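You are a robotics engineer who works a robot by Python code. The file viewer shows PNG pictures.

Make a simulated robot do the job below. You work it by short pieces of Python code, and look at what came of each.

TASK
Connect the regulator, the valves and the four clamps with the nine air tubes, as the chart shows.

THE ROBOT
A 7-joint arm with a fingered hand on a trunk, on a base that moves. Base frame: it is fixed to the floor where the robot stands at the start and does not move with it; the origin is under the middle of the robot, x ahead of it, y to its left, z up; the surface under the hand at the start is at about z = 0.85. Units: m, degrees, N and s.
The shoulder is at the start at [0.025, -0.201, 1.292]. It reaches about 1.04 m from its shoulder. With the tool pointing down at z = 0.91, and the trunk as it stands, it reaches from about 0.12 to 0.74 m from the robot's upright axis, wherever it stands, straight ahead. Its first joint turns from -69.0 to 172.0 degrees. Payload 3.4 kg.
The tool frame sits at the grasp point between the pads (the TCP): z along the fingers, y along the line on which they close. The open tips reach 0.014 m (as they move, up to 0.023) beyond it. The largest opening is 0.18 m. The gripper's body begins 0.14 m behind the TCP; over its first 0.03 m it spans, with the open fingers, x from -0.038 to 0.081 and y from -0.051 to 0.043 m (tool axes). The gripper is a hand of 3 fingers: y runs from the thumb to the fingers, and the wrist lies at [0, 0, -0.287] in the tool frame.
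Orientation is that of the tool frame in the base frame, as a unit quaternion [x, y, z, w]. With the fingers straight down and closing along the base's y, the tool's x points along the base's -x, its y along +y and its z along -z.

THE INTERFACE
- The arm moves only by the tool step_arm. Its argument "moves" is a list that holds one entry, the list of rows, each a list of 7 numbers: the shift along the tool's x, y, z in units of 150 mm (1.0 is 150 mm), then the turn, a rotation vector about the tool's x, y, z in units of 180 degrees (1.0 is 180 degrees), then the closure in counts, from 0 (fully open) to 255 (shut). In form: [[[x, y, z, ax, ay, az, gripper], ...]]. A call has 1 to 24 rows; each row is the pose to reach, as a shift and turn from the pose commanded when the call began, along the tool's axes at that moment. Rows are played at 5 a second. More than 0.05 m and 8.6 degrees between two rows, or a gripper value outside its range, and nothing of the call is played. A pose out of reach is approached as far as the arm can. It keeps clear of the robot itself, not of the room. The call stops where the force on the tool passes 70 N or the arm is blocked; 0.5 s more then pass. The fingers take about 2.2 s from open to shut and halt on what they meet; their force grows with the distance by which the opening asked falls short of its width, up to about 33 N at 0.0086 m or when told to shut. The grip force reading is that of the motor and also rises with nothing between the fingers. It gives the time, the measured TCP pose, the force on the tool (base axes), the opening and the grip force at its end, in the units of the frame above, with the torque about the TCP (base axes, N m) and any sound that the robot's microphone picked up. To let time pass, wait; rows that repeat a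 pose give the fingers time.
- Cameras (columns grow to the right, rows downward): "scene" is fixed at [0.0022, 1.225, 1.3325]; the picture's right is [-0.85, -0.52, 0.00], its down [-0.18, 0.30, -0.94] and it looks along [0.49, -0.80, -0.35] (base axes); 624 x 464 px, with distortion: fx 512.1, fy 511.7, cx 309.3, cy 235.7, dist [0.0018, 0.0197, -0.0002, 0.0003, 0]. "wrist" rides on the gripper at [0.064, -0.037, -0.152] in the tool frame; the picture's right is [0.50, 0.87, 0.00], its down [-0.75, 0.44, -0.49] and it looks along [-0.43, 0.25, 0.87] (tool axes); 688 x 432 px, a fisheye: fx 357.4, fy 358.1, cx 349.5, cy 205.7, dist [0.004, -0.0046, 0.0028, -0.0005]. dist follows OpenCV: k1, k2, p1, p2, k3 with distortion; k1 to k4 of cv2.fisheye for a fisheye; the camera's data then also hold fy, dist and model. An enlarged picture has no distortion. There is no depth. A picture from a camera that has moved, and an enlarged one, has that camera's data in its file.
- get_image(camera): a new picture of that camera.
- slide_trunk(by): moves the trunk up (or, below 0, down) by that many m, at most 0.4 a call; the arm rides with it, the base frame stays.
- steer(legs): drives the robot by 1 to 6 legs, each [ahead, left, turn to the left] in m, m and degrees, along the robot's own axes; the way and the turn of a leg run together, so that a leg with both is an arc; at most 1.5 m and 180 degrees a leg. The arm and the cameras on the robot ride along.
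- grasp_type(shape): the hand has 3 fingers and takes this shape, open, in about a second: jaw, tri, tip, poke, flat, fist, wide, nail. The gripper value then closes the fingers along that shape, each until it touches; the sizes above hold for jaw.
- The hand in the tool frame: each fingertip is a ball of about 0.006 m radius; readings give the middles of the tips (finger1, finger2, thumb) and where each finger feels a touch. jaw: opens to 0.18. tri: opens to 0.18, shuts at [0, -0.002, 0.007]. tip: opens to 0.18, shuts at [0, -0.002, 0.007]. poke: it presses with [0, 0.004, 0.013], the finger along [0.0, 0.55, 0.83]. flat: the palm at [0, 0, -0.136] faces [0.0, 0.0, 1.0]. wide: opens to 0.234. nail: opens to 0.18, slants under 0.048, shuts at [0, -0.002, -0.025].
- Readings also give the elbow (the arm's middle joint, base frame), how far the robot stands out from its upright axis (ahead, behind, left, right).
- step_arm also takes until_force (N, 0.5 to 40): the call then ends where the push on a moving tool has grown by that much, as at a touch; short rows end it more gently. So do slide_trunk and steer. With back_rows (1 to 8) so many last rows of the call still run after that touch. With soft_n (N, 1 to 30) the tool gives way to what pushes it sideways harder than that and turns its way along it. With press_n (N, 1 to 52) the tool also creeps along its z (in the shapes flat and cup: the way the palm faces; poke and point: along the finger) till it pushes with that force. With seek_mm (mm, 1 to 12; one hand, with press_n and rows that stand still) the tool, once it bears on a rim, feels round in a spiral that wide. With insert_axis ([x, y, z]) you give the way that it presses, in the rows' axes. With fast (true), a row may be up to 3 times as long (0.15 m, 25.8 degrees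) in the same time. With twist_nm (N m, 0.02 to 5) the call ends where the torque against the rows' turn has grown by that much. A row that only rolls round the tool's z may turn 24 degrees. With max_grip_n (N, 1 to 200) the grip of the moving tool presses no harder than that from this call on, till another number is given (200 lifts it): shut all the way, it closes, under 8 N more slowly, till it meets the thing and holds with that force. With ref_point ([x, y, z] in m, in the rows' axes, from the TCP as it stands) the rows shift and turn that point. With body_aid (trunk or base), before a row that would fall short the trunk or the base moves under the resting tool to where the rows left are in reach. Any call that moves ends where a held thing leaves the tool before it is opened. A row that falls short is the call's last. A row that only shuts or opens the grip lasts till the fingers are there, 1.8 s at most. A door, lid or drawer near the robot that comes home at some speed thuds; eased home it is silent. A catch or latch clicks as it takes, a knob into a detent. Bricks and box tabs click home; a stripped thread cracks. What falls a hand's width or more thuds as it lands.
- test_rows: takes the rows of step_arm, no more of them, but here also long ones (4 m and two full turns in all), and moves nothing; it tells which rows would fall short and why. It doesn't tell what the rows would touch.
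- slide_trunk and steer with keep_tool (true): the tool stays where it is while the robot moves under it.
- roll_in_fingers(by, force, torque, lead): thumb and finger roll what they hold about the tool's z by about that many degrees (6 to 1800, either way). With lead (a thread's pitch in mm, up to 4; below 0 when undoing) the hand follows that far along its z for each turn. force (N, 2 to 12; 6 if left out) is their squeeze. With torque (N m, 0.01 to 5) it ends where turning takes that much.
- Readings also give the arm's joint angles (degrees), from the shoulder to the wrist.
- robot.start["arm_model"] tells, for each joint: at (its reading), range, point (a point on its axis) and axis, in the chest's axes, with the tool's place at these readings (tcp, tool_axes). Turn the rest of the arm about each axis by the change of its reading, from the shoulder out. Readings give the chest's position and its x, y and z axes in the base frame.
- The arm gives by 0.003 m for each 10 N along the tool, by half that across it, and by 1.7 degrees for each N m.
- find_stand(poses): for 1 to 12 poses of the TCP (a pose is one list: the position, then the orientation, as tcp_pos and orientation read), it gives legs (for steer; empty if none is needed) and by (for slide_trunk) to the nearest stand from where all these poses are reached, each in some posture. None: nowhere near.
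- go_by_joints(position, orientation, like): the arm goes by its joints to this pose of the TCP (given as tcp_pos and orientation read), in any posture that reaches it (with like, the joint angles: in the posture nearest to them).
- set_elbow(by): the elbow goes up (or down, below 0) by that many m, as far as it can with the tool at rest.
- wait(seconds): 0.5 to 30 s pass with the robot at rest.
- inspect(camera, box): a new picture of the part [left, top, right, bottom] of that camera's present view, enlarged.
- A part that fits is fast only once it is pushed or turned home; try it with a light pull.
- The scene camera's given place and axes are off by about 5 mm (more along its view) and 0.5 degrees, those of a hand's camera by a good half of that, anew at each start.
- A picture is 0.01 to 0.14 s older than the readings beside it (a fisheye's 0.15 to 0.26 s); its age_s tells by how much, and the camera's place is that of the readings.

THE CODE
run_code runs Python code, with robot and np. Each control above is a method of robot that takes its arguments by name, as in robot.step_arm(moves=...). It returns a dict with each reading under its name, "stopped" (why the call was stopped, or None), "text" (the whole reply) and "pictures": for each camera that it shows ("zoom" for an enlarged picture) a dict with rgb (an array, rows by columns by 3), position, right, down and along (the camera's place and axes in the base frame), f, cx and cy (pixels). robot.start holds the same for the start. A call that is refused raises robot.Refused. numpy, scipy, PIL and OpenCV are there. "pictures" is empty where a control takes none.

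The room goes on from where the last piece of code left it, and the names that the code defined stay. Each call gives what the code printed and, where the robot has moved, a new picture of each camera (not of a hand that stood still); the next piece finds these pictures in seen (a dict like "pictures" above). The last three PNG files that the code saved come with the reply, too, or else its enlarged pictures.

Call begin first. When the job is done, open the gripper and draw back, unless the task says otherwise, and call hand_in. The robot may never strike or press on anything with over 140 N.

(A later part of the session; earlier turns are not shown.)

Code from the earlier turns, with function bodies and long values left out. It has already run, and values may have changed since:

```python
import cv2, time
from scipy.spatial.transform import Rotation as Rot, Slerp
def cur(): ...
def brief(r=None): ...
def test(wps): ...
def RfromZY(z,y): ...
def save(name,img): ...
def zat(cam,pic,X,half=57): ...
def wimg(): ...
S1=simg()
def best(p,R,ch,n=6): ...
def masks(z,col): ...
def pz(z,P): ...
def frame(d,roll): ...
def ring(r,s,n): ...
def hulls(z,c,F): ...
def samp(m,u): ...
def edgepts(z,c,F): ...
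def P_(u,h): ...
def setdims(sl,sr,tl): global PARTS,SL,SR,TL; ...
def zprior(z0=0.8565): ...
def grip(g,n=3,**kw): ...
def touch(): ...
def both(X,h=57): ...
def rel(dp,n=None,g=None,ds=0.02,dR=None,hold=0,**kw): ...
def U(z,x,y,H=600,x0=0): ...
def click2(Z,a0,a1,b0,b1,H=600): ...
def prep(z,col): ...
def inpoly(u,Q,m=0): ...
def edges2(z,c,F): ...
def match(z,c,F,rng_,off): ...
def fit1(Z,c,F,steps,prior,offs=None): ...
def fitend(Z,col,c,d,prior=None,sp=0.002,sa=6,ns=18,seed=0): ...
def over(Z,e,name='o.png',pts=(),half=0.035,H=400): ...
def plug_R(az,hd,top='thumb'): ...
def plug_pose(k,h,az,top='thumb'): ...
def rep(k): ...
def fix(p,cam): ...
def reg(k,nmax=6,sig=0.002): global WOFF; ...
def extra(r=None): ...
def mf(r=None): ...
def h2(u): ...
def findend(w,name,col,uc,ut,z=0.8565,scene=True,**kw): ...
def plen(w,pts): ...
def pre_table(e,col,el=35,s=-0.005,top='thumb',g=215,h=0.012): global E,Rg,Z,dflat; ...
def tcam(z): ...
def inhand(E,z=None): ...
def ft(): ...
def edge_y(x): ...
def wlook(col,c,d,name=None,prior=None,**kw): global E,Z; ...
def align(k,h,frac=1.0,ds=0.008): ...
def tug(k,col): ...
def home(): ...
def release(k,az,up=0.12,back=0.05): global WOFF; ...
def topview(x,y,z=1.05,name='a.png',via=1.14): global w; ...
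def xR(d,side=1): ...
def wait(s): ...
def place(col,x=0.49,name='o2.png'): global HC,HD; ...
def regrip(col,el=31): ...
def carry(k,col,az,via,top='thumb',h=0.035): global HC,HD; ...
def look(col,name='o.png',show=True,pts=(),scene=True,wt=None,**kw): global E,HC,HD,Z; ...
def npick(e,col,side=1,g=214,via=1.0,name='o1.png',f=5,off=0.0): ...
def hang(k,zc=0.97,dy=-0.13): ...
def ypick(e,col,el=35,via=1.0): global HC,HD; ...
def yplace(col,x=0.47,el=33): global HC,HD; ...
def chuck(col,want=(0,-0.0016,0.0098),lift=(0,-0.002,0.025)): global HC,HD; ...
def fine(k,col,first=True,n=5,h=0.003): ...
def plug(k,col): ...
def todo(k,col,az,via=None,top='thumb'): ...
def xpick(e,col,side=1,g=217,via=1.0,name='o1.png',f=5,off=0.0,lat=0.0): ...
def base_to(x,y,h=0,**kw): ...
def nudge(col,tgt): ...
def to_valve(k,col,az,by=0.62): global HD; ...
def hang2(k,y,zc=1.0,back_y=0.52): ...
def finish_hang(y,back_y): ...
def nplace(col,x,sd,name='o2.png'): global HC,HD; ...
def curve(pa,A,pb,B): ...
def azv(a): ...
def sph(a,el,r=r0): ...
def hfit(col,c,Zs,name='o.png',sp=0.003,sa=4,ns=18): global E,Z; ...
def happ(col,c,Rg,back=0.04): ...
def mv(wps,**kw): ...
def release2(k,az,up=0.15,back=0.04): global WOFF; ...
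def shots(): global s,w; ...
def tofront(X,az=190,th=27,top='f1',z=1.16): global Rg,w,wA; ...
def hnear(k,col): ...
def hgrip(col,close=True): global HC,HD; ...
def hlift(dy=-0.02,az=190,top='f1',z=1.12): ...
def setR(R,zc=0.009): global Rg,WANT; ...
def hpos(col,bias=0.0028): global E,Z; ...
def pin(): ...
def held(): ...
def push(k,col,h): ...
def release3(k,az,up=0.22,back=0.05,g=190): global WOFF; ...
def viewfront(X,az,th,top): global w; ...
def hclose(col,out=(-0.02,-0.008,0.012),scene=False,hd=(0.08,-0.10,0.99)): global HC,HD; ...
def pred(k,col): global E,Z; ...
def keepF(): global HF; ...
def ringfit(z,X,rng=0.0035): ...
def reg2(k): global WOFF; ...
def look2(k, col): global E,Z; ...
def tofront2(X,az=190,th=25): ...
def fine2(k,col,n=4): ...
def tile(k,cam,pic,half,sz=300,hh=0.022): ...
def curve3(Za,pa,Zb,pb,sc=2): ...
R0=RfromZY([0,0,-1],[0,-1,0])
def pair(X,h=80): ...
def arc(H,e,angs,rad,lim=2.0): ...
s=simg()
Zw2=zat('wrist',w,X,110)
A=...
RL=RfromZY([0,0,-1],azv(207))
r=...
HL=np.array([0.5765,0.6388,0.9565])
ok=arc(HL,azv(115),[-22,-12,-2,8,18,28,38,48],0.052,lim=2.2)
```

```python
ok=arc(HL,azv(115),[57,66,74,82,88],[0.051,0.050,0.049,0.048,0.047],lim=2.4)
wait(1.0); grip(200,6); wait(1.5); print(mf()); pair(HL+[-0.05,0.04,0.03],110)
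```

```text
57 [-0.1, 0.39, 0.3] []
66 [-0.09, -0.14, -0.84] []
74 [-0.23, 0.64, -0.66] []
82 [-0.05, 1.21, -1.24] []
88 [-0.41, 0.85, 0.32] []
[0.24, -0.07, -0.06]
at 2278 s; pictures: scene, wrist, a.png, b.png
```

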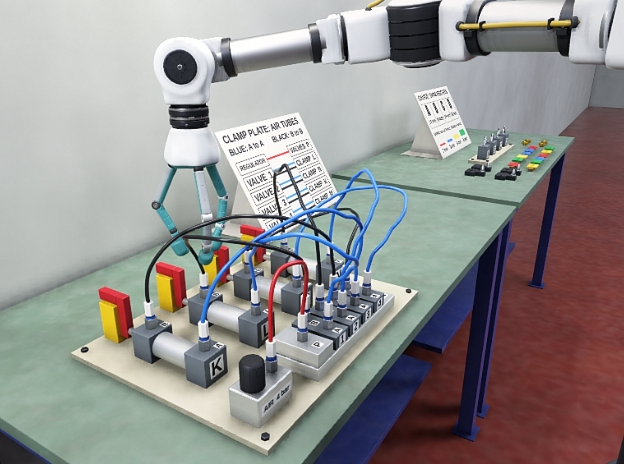

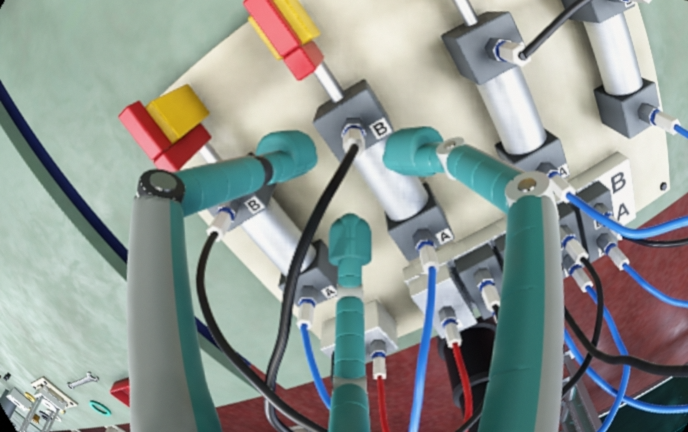

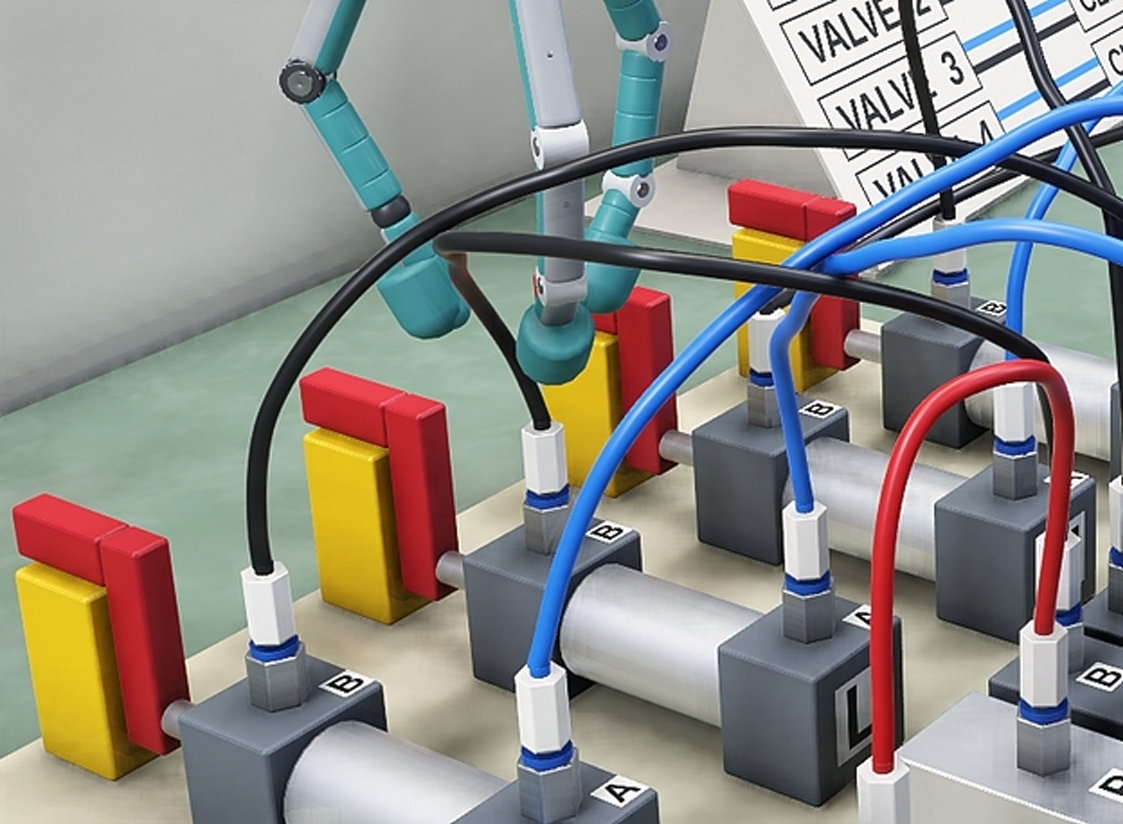

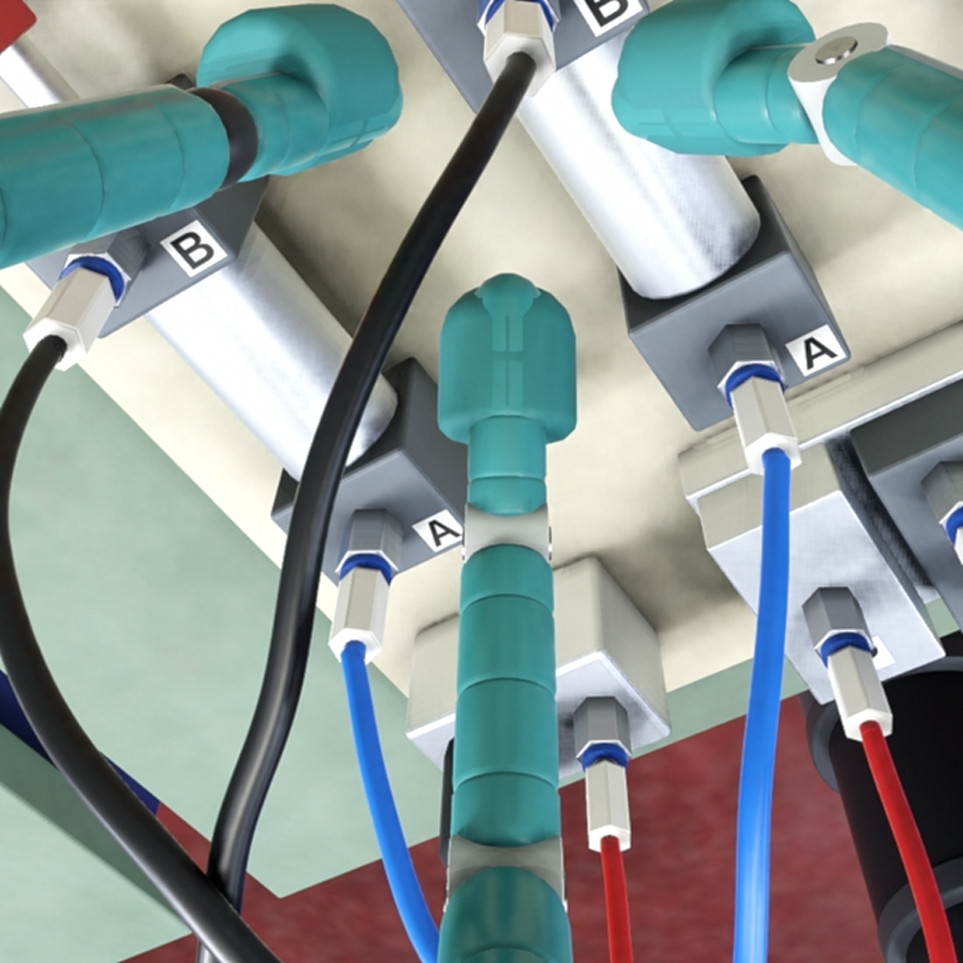

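```python
r=rel(azv(295)*0.02+[0,0,0.015],ds=0.008,until_force=2.0); r=rel([0.0,0,0.17],ds=0.02,until_force=2.0); brief()
XM=np.array([0.56,0.46,0.98])
ok=mv([(np.array([0.60,0.53,1.20]),Rot.from_euler('y',-8,degrees=True)*R0)]); wait(0.5)
w=wimg();Zw1=zat('wrist',w,XM,130)
ok=mv([(np.array([0.51,0.52,1.23]),Rot.from_euler('y',-28,degrees=True)*R0)]); wait(0.5)
w=wimg();Zw2=zat('wrist',w,XM,130)
save('a.png',cv2.resize(Zw1['rgb'],None,fx=2,fy=2,interpolation=cv2.INTER_CUBIC));save('b.png',cv2.resize(Zw2['rgb'],None,fx=2,fy=2,interpolation=cv2.INTER_CUBIC))
```

```text
t 2287.1 pos [0.5827, 0.6235, 1.1875] q [0.853, -0.522, 0.001, 0.001] F [0.4, 0.1, -0.4] T [-0.03, 0.01, 0.04] w 0.0387 ff 0.0 stop None J [104.6, 19.3, -97.8, 48.4, -78.3, 96.6, 1.7]
at 2292 s; pictures: scene, wrist, a.png, b.png
```

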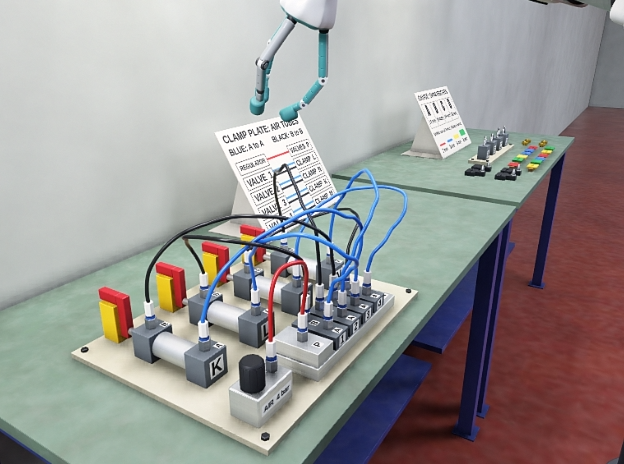

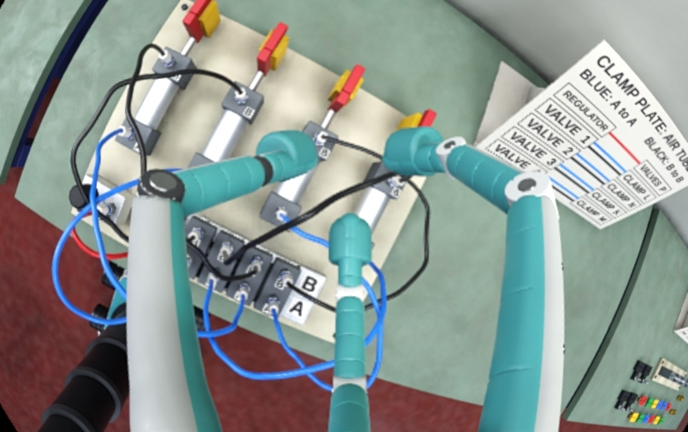

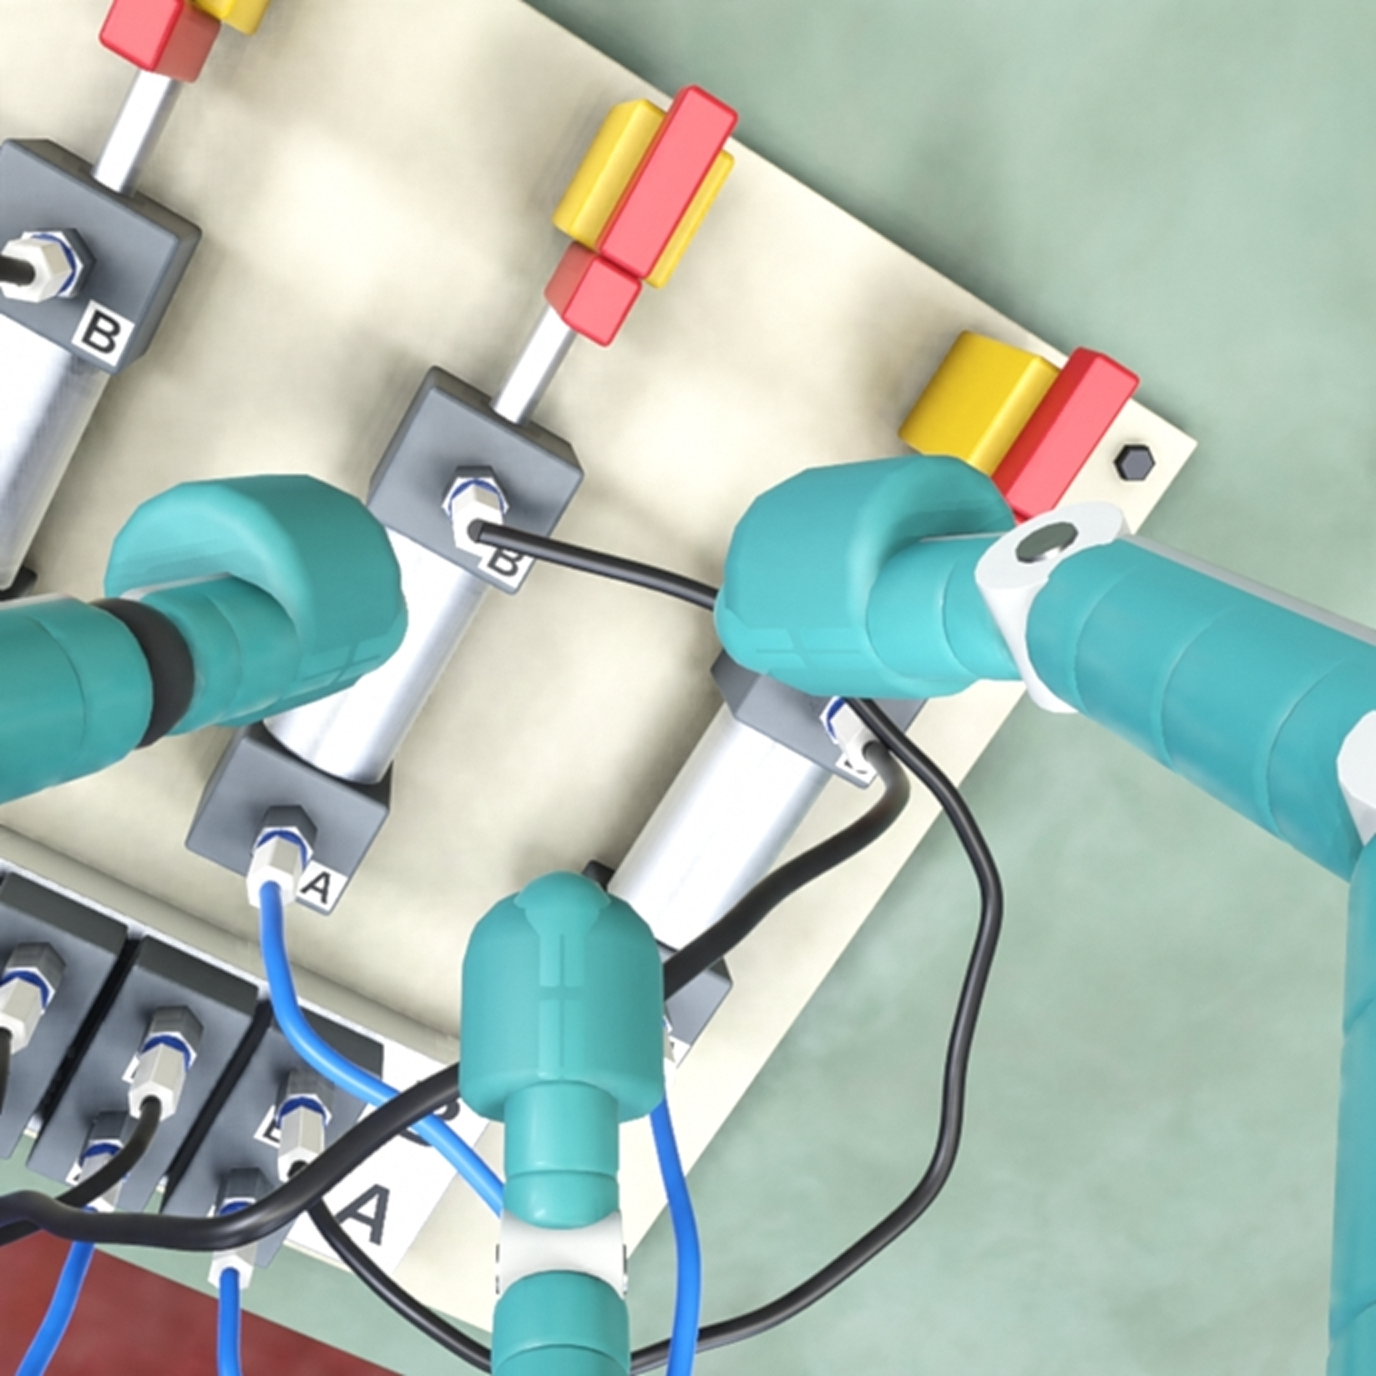

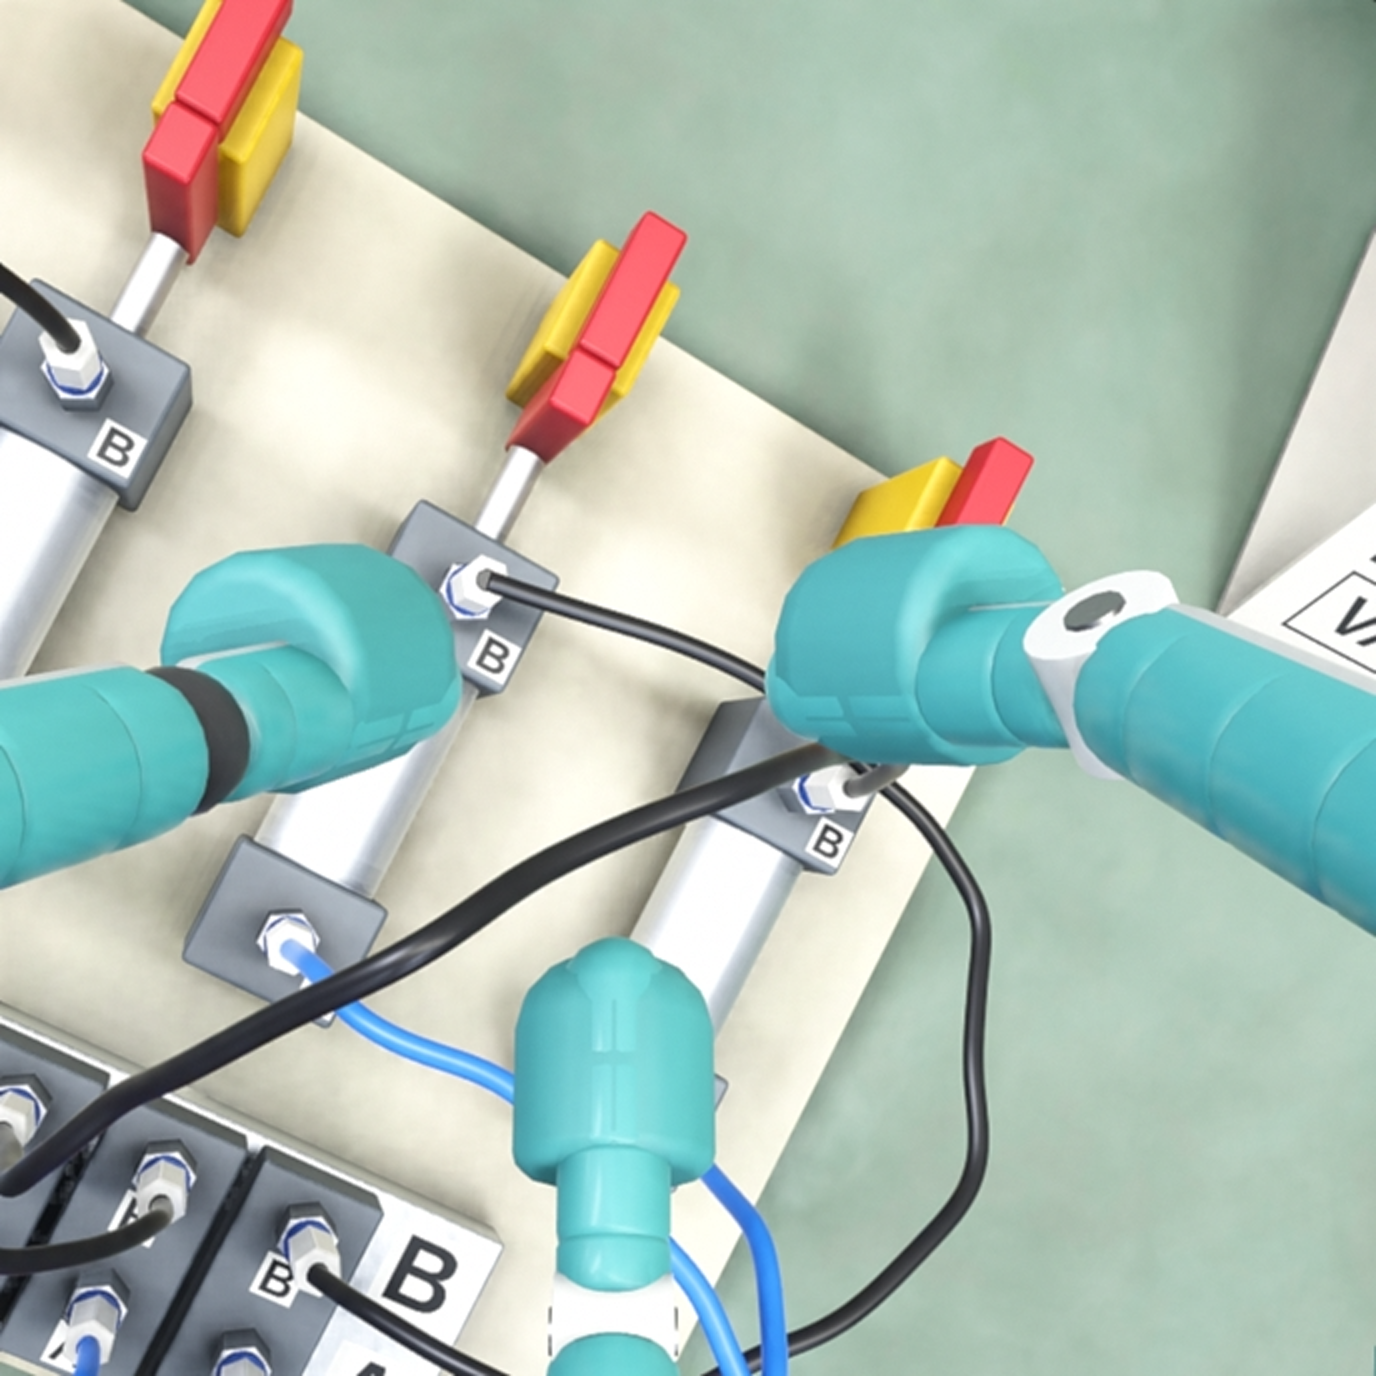

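```python
C4=curve3(Zw1,[(478,532),(550,552),(620,570),(670,584),(712,598)],Zw2,[(480,578),(485,579),(560,604),(640,631),(700,654),(760,682),(800,708)])
print(np.round(C4,4)); print(np.round(np.linalg.norm(C4-C4[0],axis=1),3))
print(np.round(curve3(Zw1,[(900,742),(960,820),(992,900),(960,1060),(935,1190)],Zw2,[(860,770),(890,790),(940,838),(978,920),(975,1000),(975,1100),(975,1180),(920,1255),(850,1322)]),3))
print('2B',np.round(curve3(Zw1,[(850,843),(780,890),(700,960),(440,1090),(330,1175),(230,1228),(100,1228)],Zw2,[(880,740),(830,756),(700,800),(560,860),(420,950),(300,1008),(100,1108),(10,1185)]),3))
```

```text
[[0.5743 0.5195 0.9606]
 [0.578  0.5013 0.9583]
 [0.5818 0.4831 0.9547]
 [0.5844 0.4696 0.9523]
 [0.5862 0.4579 0.951 ]]
[0.    0.019 0.038 0.052 0.063]
[[ 0.578  0.396  0.958]
 [ 0.57   0.376  0.972]
 [ 0.285 -0.267 -0.177]
 [ 0.519  0.348  0.994]
 [ 0.491  0.343  1.013]]
2B [[0.57  0.432 1.05 ]
 [0.559 0.446 1.067]
 [0.548 0.462 1.091]
 [0.513 0.497 1.113]
 [0.497 0.51  1.127]
 [0.482 0.521 1.129]
 [0.456 0.537 1.106]]
at 2292 s; pictures: none, as the robot has not moved
```

```python
zt=-(np.sin(np.radians(17))*azv(30)+np.cos(np.radians(17))*np.array([0,0,1.]))
RM=RfromZY(zt,azv(251))
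HM=np.array([0.5745,0.5185,0.958]); PM=np.array([0.5843,0.469,0.952])+zt*0.004+azv(11)*0.003
print(test([(PM-zt*0.26,RM),(PM,RM),(HM+[0,0,0.05],RM)])[:200])
ok=mv([(PM-zt*0.27,RM),(PM-zt*0.22,RM)])
if ok:
    r=rel(zt*0.17,ds=0.02,until_force=2.5);wait(0.5);brief();print(tcam(wimg())[0],PM-zt*0.05);shots()
```

```text
would fall short: row 1, 2 (row 1: the arm is stretched; short by 0.032 m and 10.0 degrees; another posture of the arm reaches the last pose; with body_aid the robot looks for a place from which the r
TEST would fall short: row 1, 2 (row 1: the arm is stretched; short by 0.033 m and 10.0 degrees; no clear posture reaches the last pose from here; it does with the base 0.1 m ahead and 0.0 to the left; it does with the tool turned by [14.0, -27.0, 0.0] degrees about the base axes; with body_aid the robot looks for a place from which the rows are in reach)
fingertips at the last pose, as now bent (base frame): [[0.658, 0.481, 1.151], [0.616, 0.496, 1.16], [0.647, 0.525, 1.147]]
at 2292 s; pictures: scene, wrist
```

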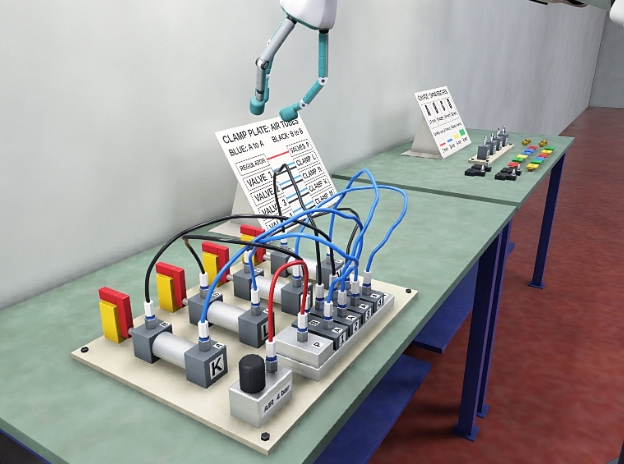

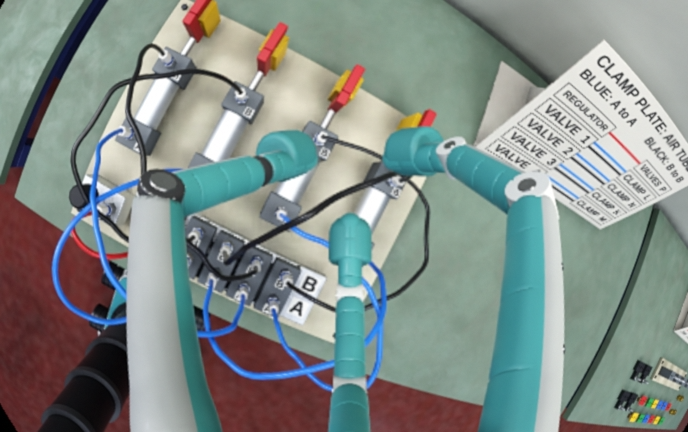

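```python
zt=-(np.sin(np.radians(15))*azv(75)+np.cos(np.radians(15))*np.array([0,0,1.]))
RM=RfromZY(zt,azv(251))
PM=np.array([0.5843,0.469,0.952])+zt*0.004+azv(11)*0.003
t=test([(PM-zt*0.26,RM),(PM,RM),(HM+[0,0,0.05],RM)]);print(t[:300])
if t.startswith('every'):
    ok=mv([(PM-zt*0.26,RM),(PM-zt*0.22,RM)])
    if ok:
        r=rel(zt*0.17,ds=0.02,until_force=2.5);wait(0.5);brief();print(tcam(wimg())[0],PM-zt*0.05);shots()
```

```text
every row is in reach
fingertips at the last pose, as now bent (base frame): [[0.592, 0.498, 1.006], [0.549, 0.513, 1.005], [0.582, 0.541, 0.995]]
t 2303.9 pos [0.5911, 0.4833, 0.998] q [0.978, -0.163, -0.012, 0.129] F [0.3, -0.6, 1.2] T [0.0, -0.02, 0.01] w 0.0387 ff 0.0 stop None J [91.7, 22.9, -105.0, 44.8, -91.1, 89.4, -49.3]
[0.5909 0.4842 1.0003] [0.5903 0.4811 0.9964]
at 2304 s; pictures: scene, wrist, a.png, b.png
```

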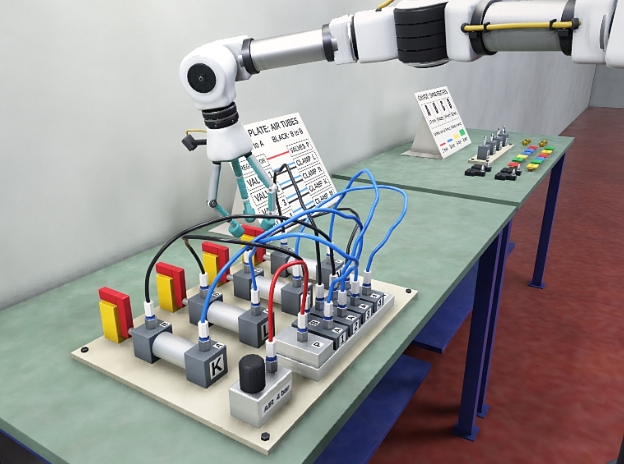

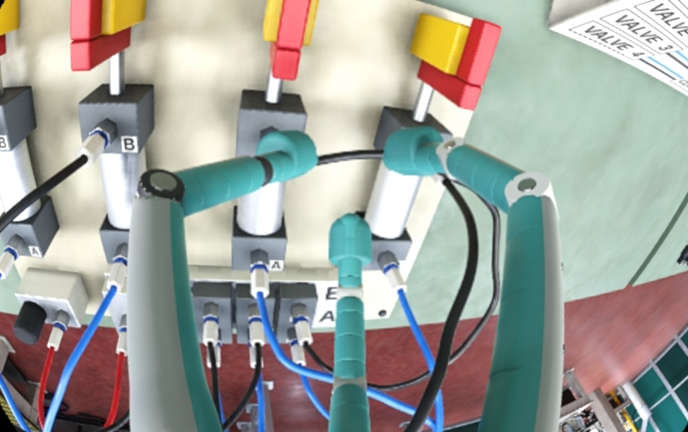

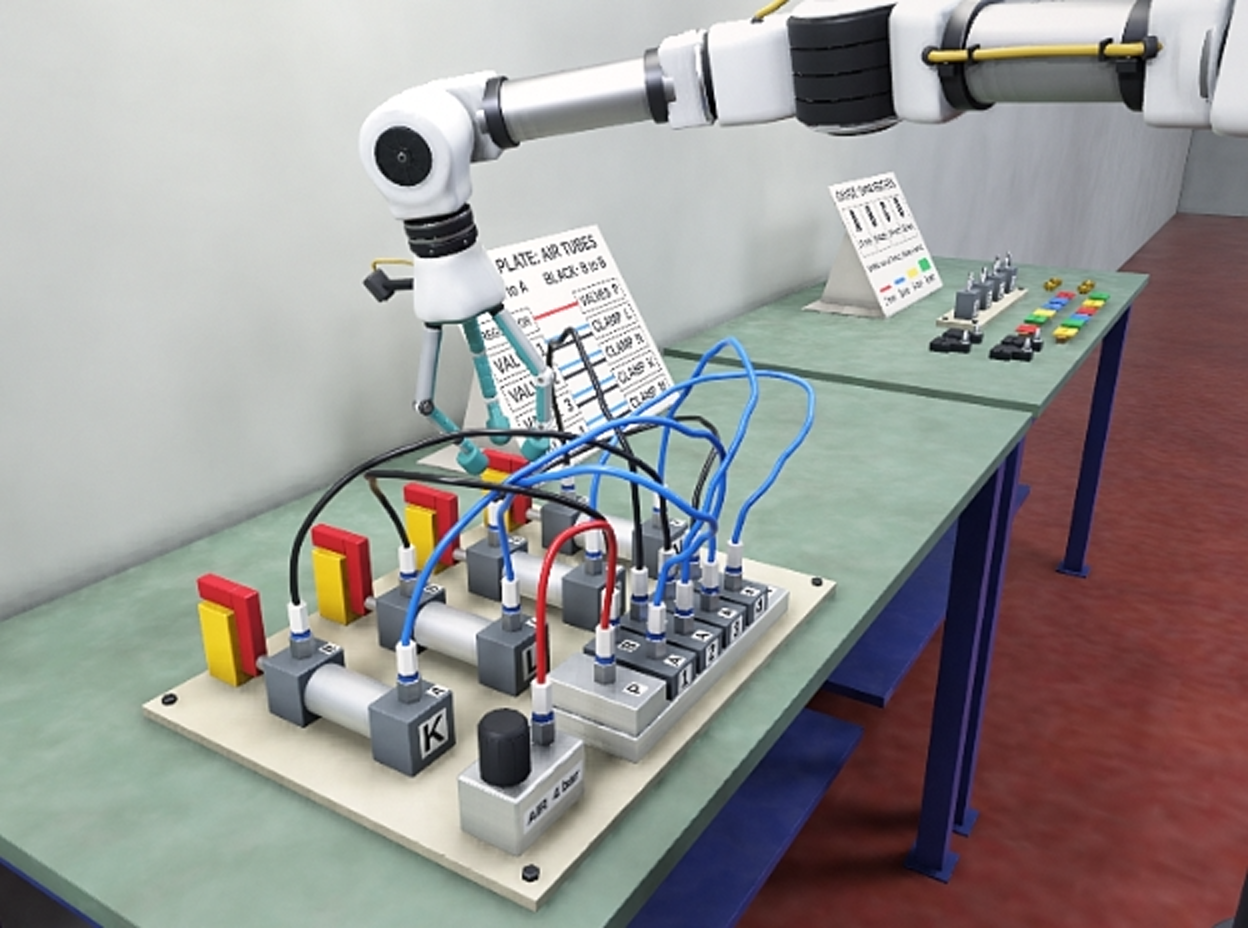

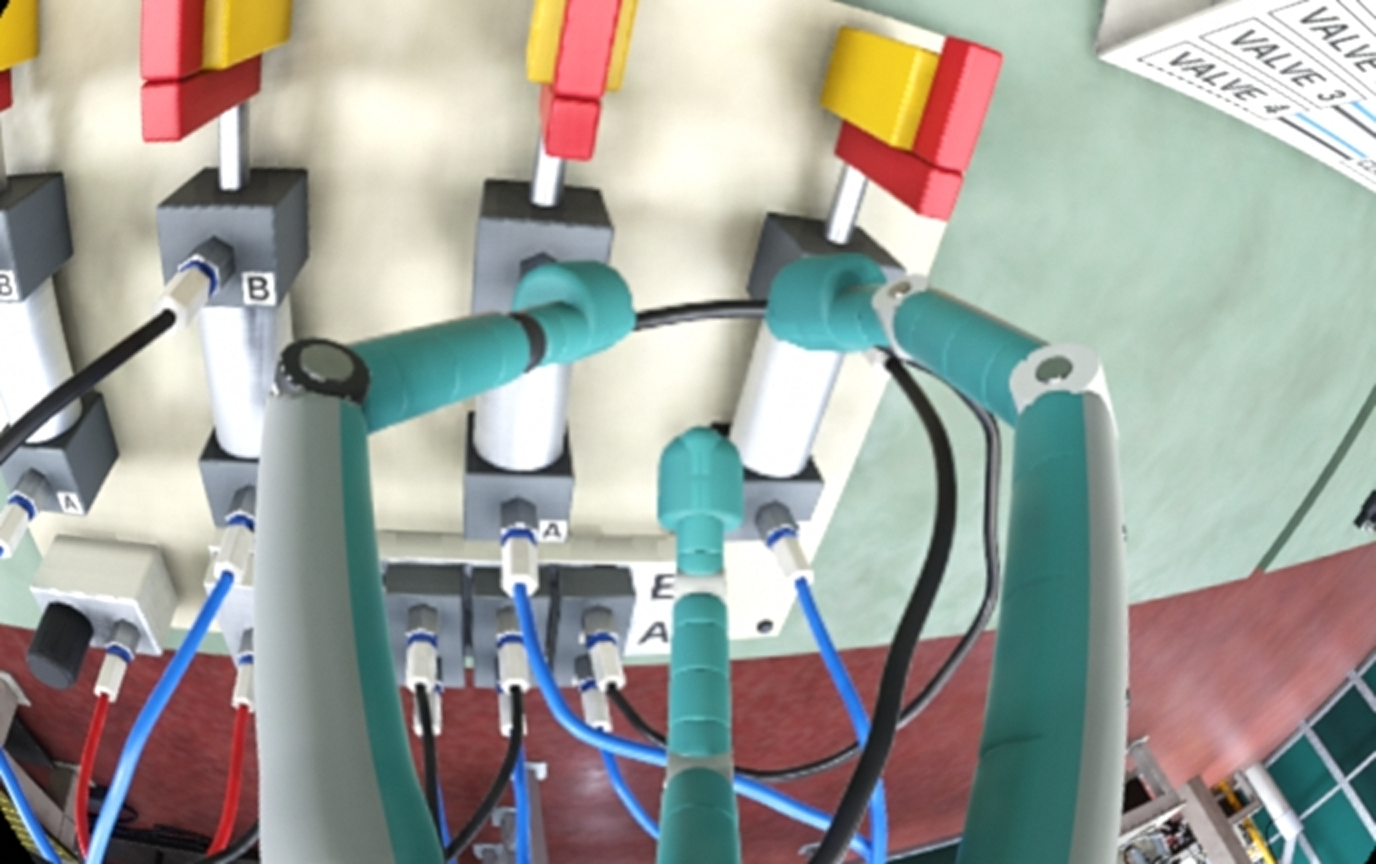

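```python
r=rel(PM+[0.001,0,-0.001]-tcam(wimg())[0],ds=0.008,until_force=2.0)
if not r['stopped']:
    grip(240,4); rel(-azv(11)*0.003,n=1); grip(255,6,max_grip_n=6)
brief(); print(touch()); pair(HM+[0,-0.04,0.0])
```

```text
t 2310.8 pos [0.5842, 0.4661, 0.9447] q [0.978, -0.163, -0.012, 0.129] F [0.6, 0.3, 0.3] T [-0.01, -0.03, -0.01] w 0.0 ff 5.9 stop None J [87.5, 24.2, -105.6, 44.4, -92.3, 85.0, -49.8]
['mean force: [-0.11, 0.27, 0.09]', 'fingertips: [[0.0059, 0.0031, 0.0083], [-0.0039, 0.0035, 0.0088], [0.0002, -0.0039, 0.008]]']
at 2312 s; pictures: scene, wrist, a.png, b.png
```

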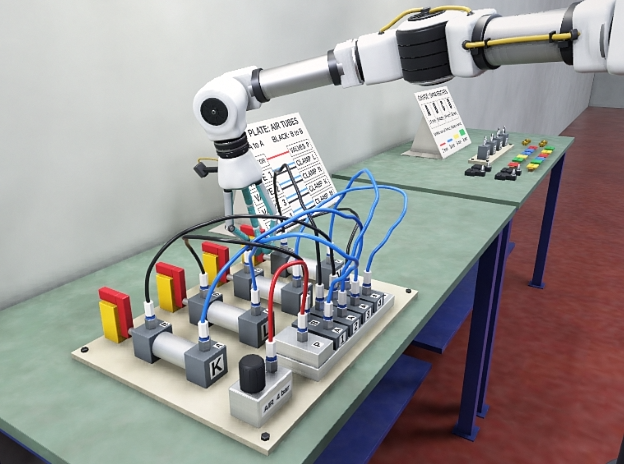

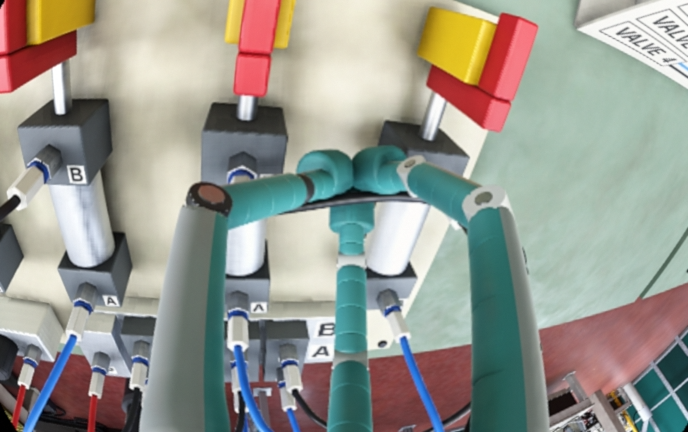

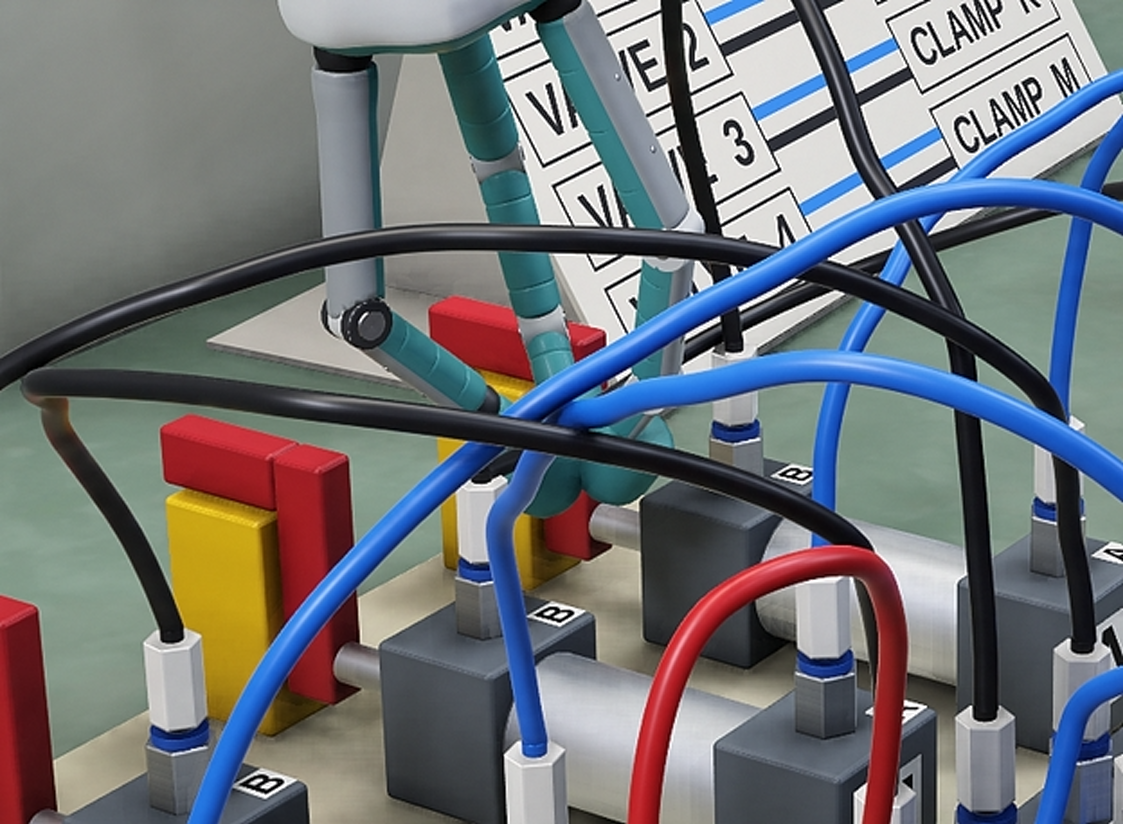

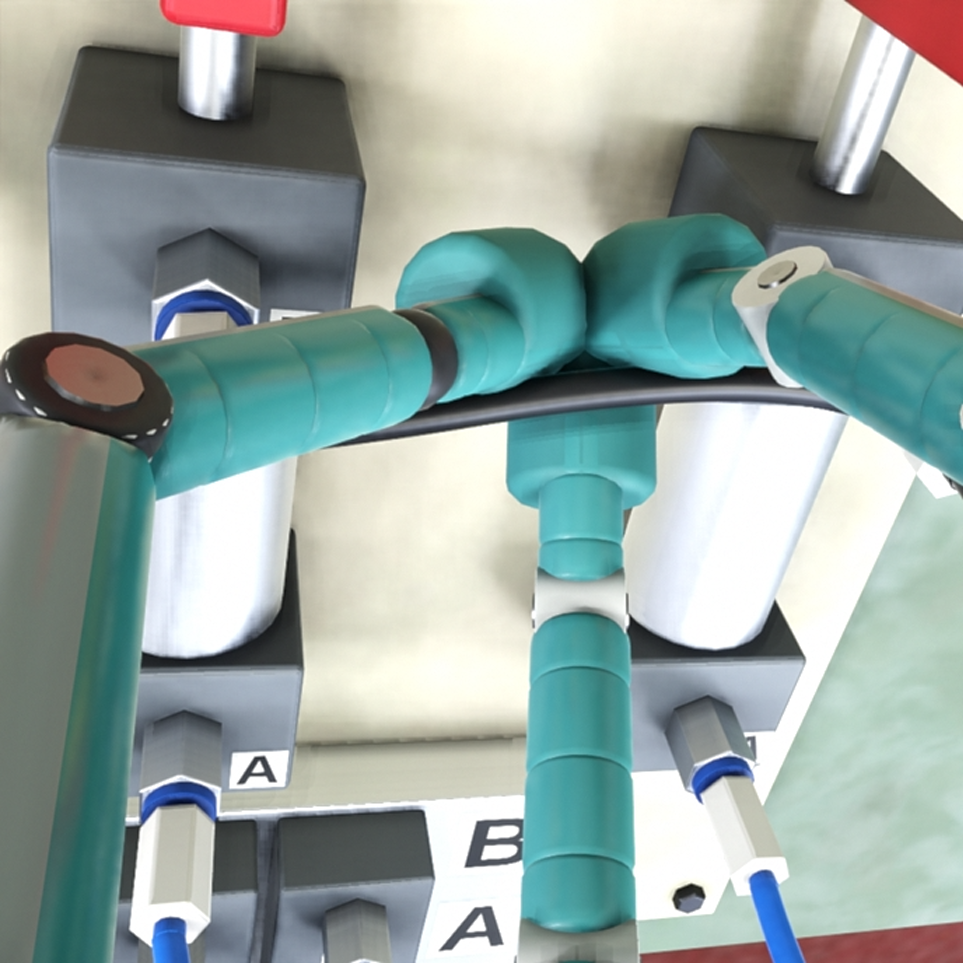

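```python
HMc=HM-[0,0.001,0.002]
ok=arc(HMc,azv(281),[-4,6,16,26,36,46,55],0.051,lim=2.2); pair(HM+[-0.03,-0.06,0.05],100)
```

```text
-4 [-0.38, -0.15, -0.23] []
6 [-0.07, 0.0, -0.59] []
16 [0.51, 0.15, -0.29] []
26 [0.42, 0.41, -0.81] []
36 [0.06, 0.05, -0.58] []
46 [0.63, -0.32, 0.0] []
55 [0.27, 0.36, -0.06] []
at 2321 s; pictures: scene, wrist, a.png, b.png
```

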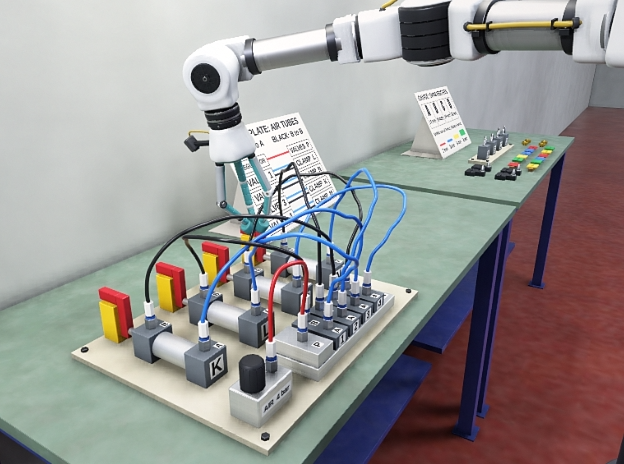

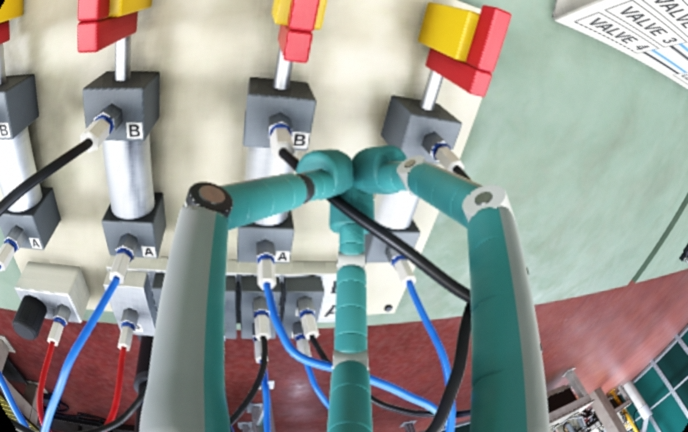

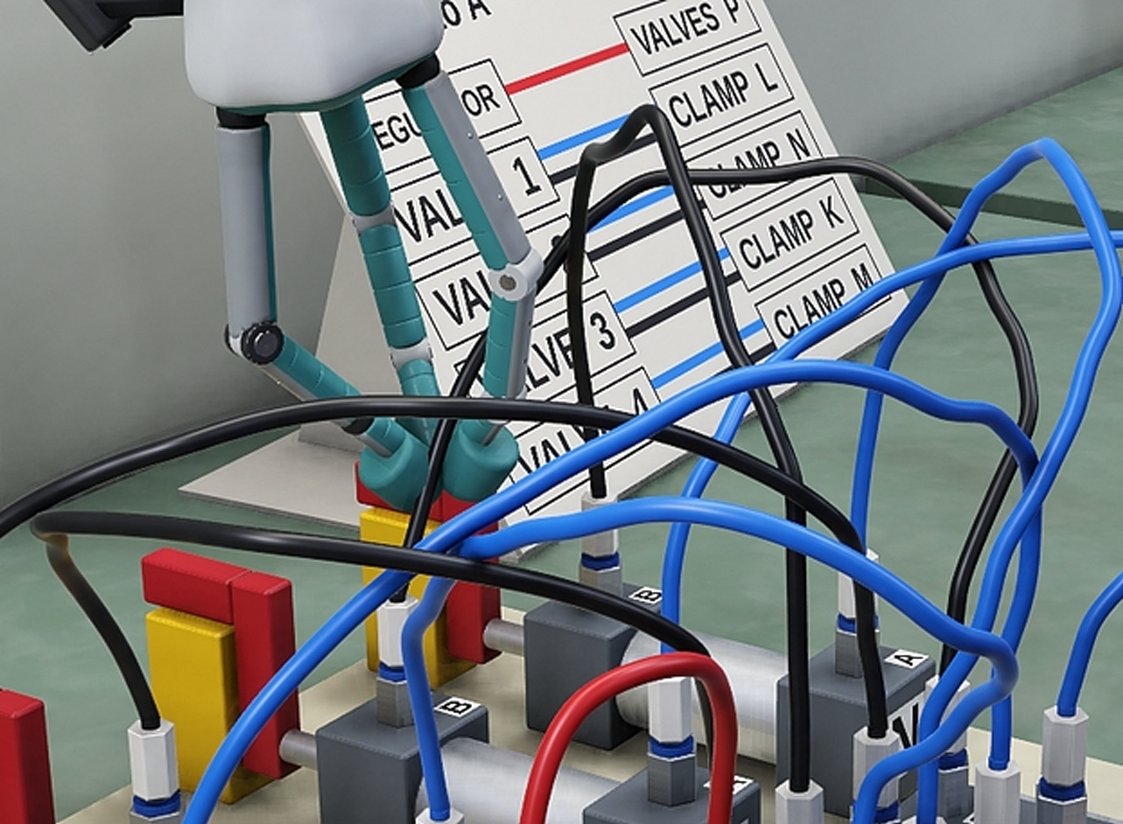

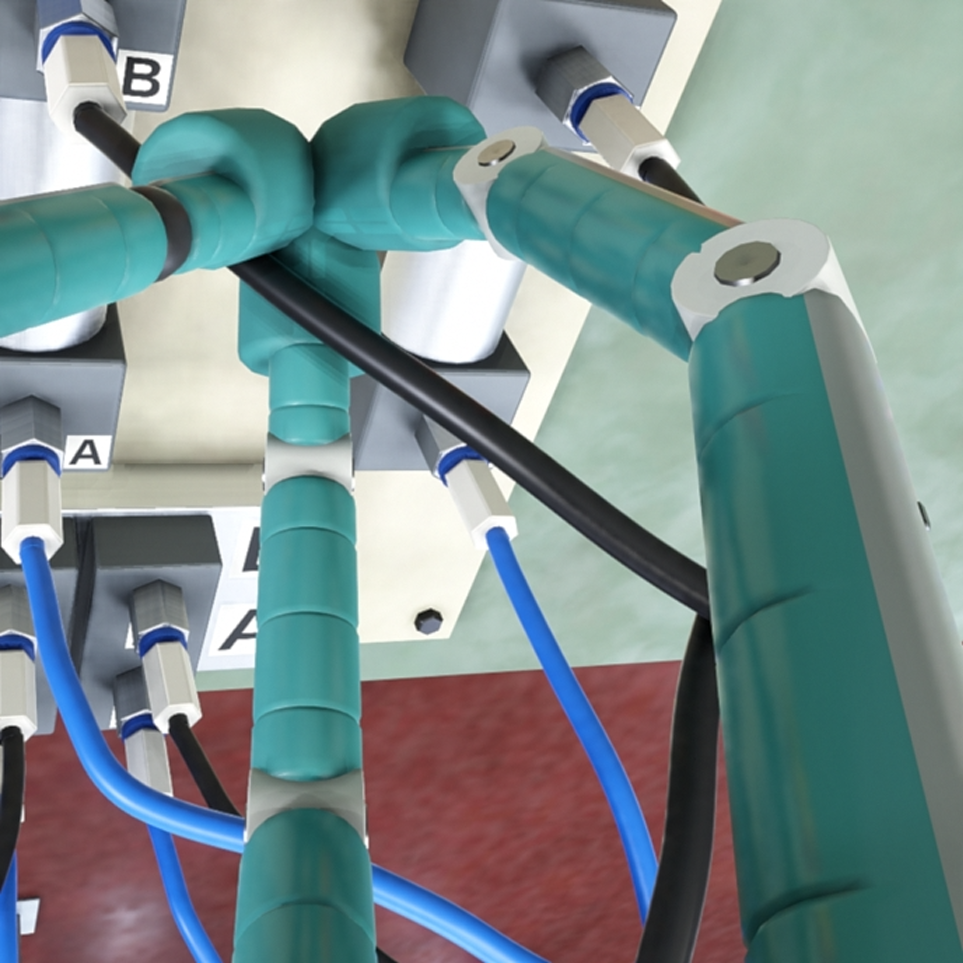

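```python
ok=arc(HMc,azv(281),[64,73,81],[0.050,0.049,0.048],lim=2.2)
wait(1.0); grip(200,6); wait(1.0); print(mf())
r=rel(azv(80)*0.035+[0,0,0.012],ds=0.008,until_force=2.0)
if not r['stopped']: r=rel(azv(90)*0.04+[0,0,0.17],ds=0.02,until_force=2.0)
wait(1.0);brief(); pair(HM+[-0.03,-0.06,0.05],100)
```

```text
64 [0.23, -0.25, 0.6] []
73 [-0.37, -0.36, 0.22] []
81 [0.29, -0.16, -0.42] []
[-0.13, -0.22, -0.13]
t 2338.1 pos [0.5831, 0.584, 1.1864] q [0.978, -0.163, -0.012, 0.129] F [0.6, 0.9, 0.0] T [0.01, 0.02, -0.01] w 0.0385 ff 0.0 stop None J [104.8, 12.9, -100.2, 40.1, -87.4, 105.9, -46.7]
at 2338 s; pictures: scene, wrist, a.png, b.png
```

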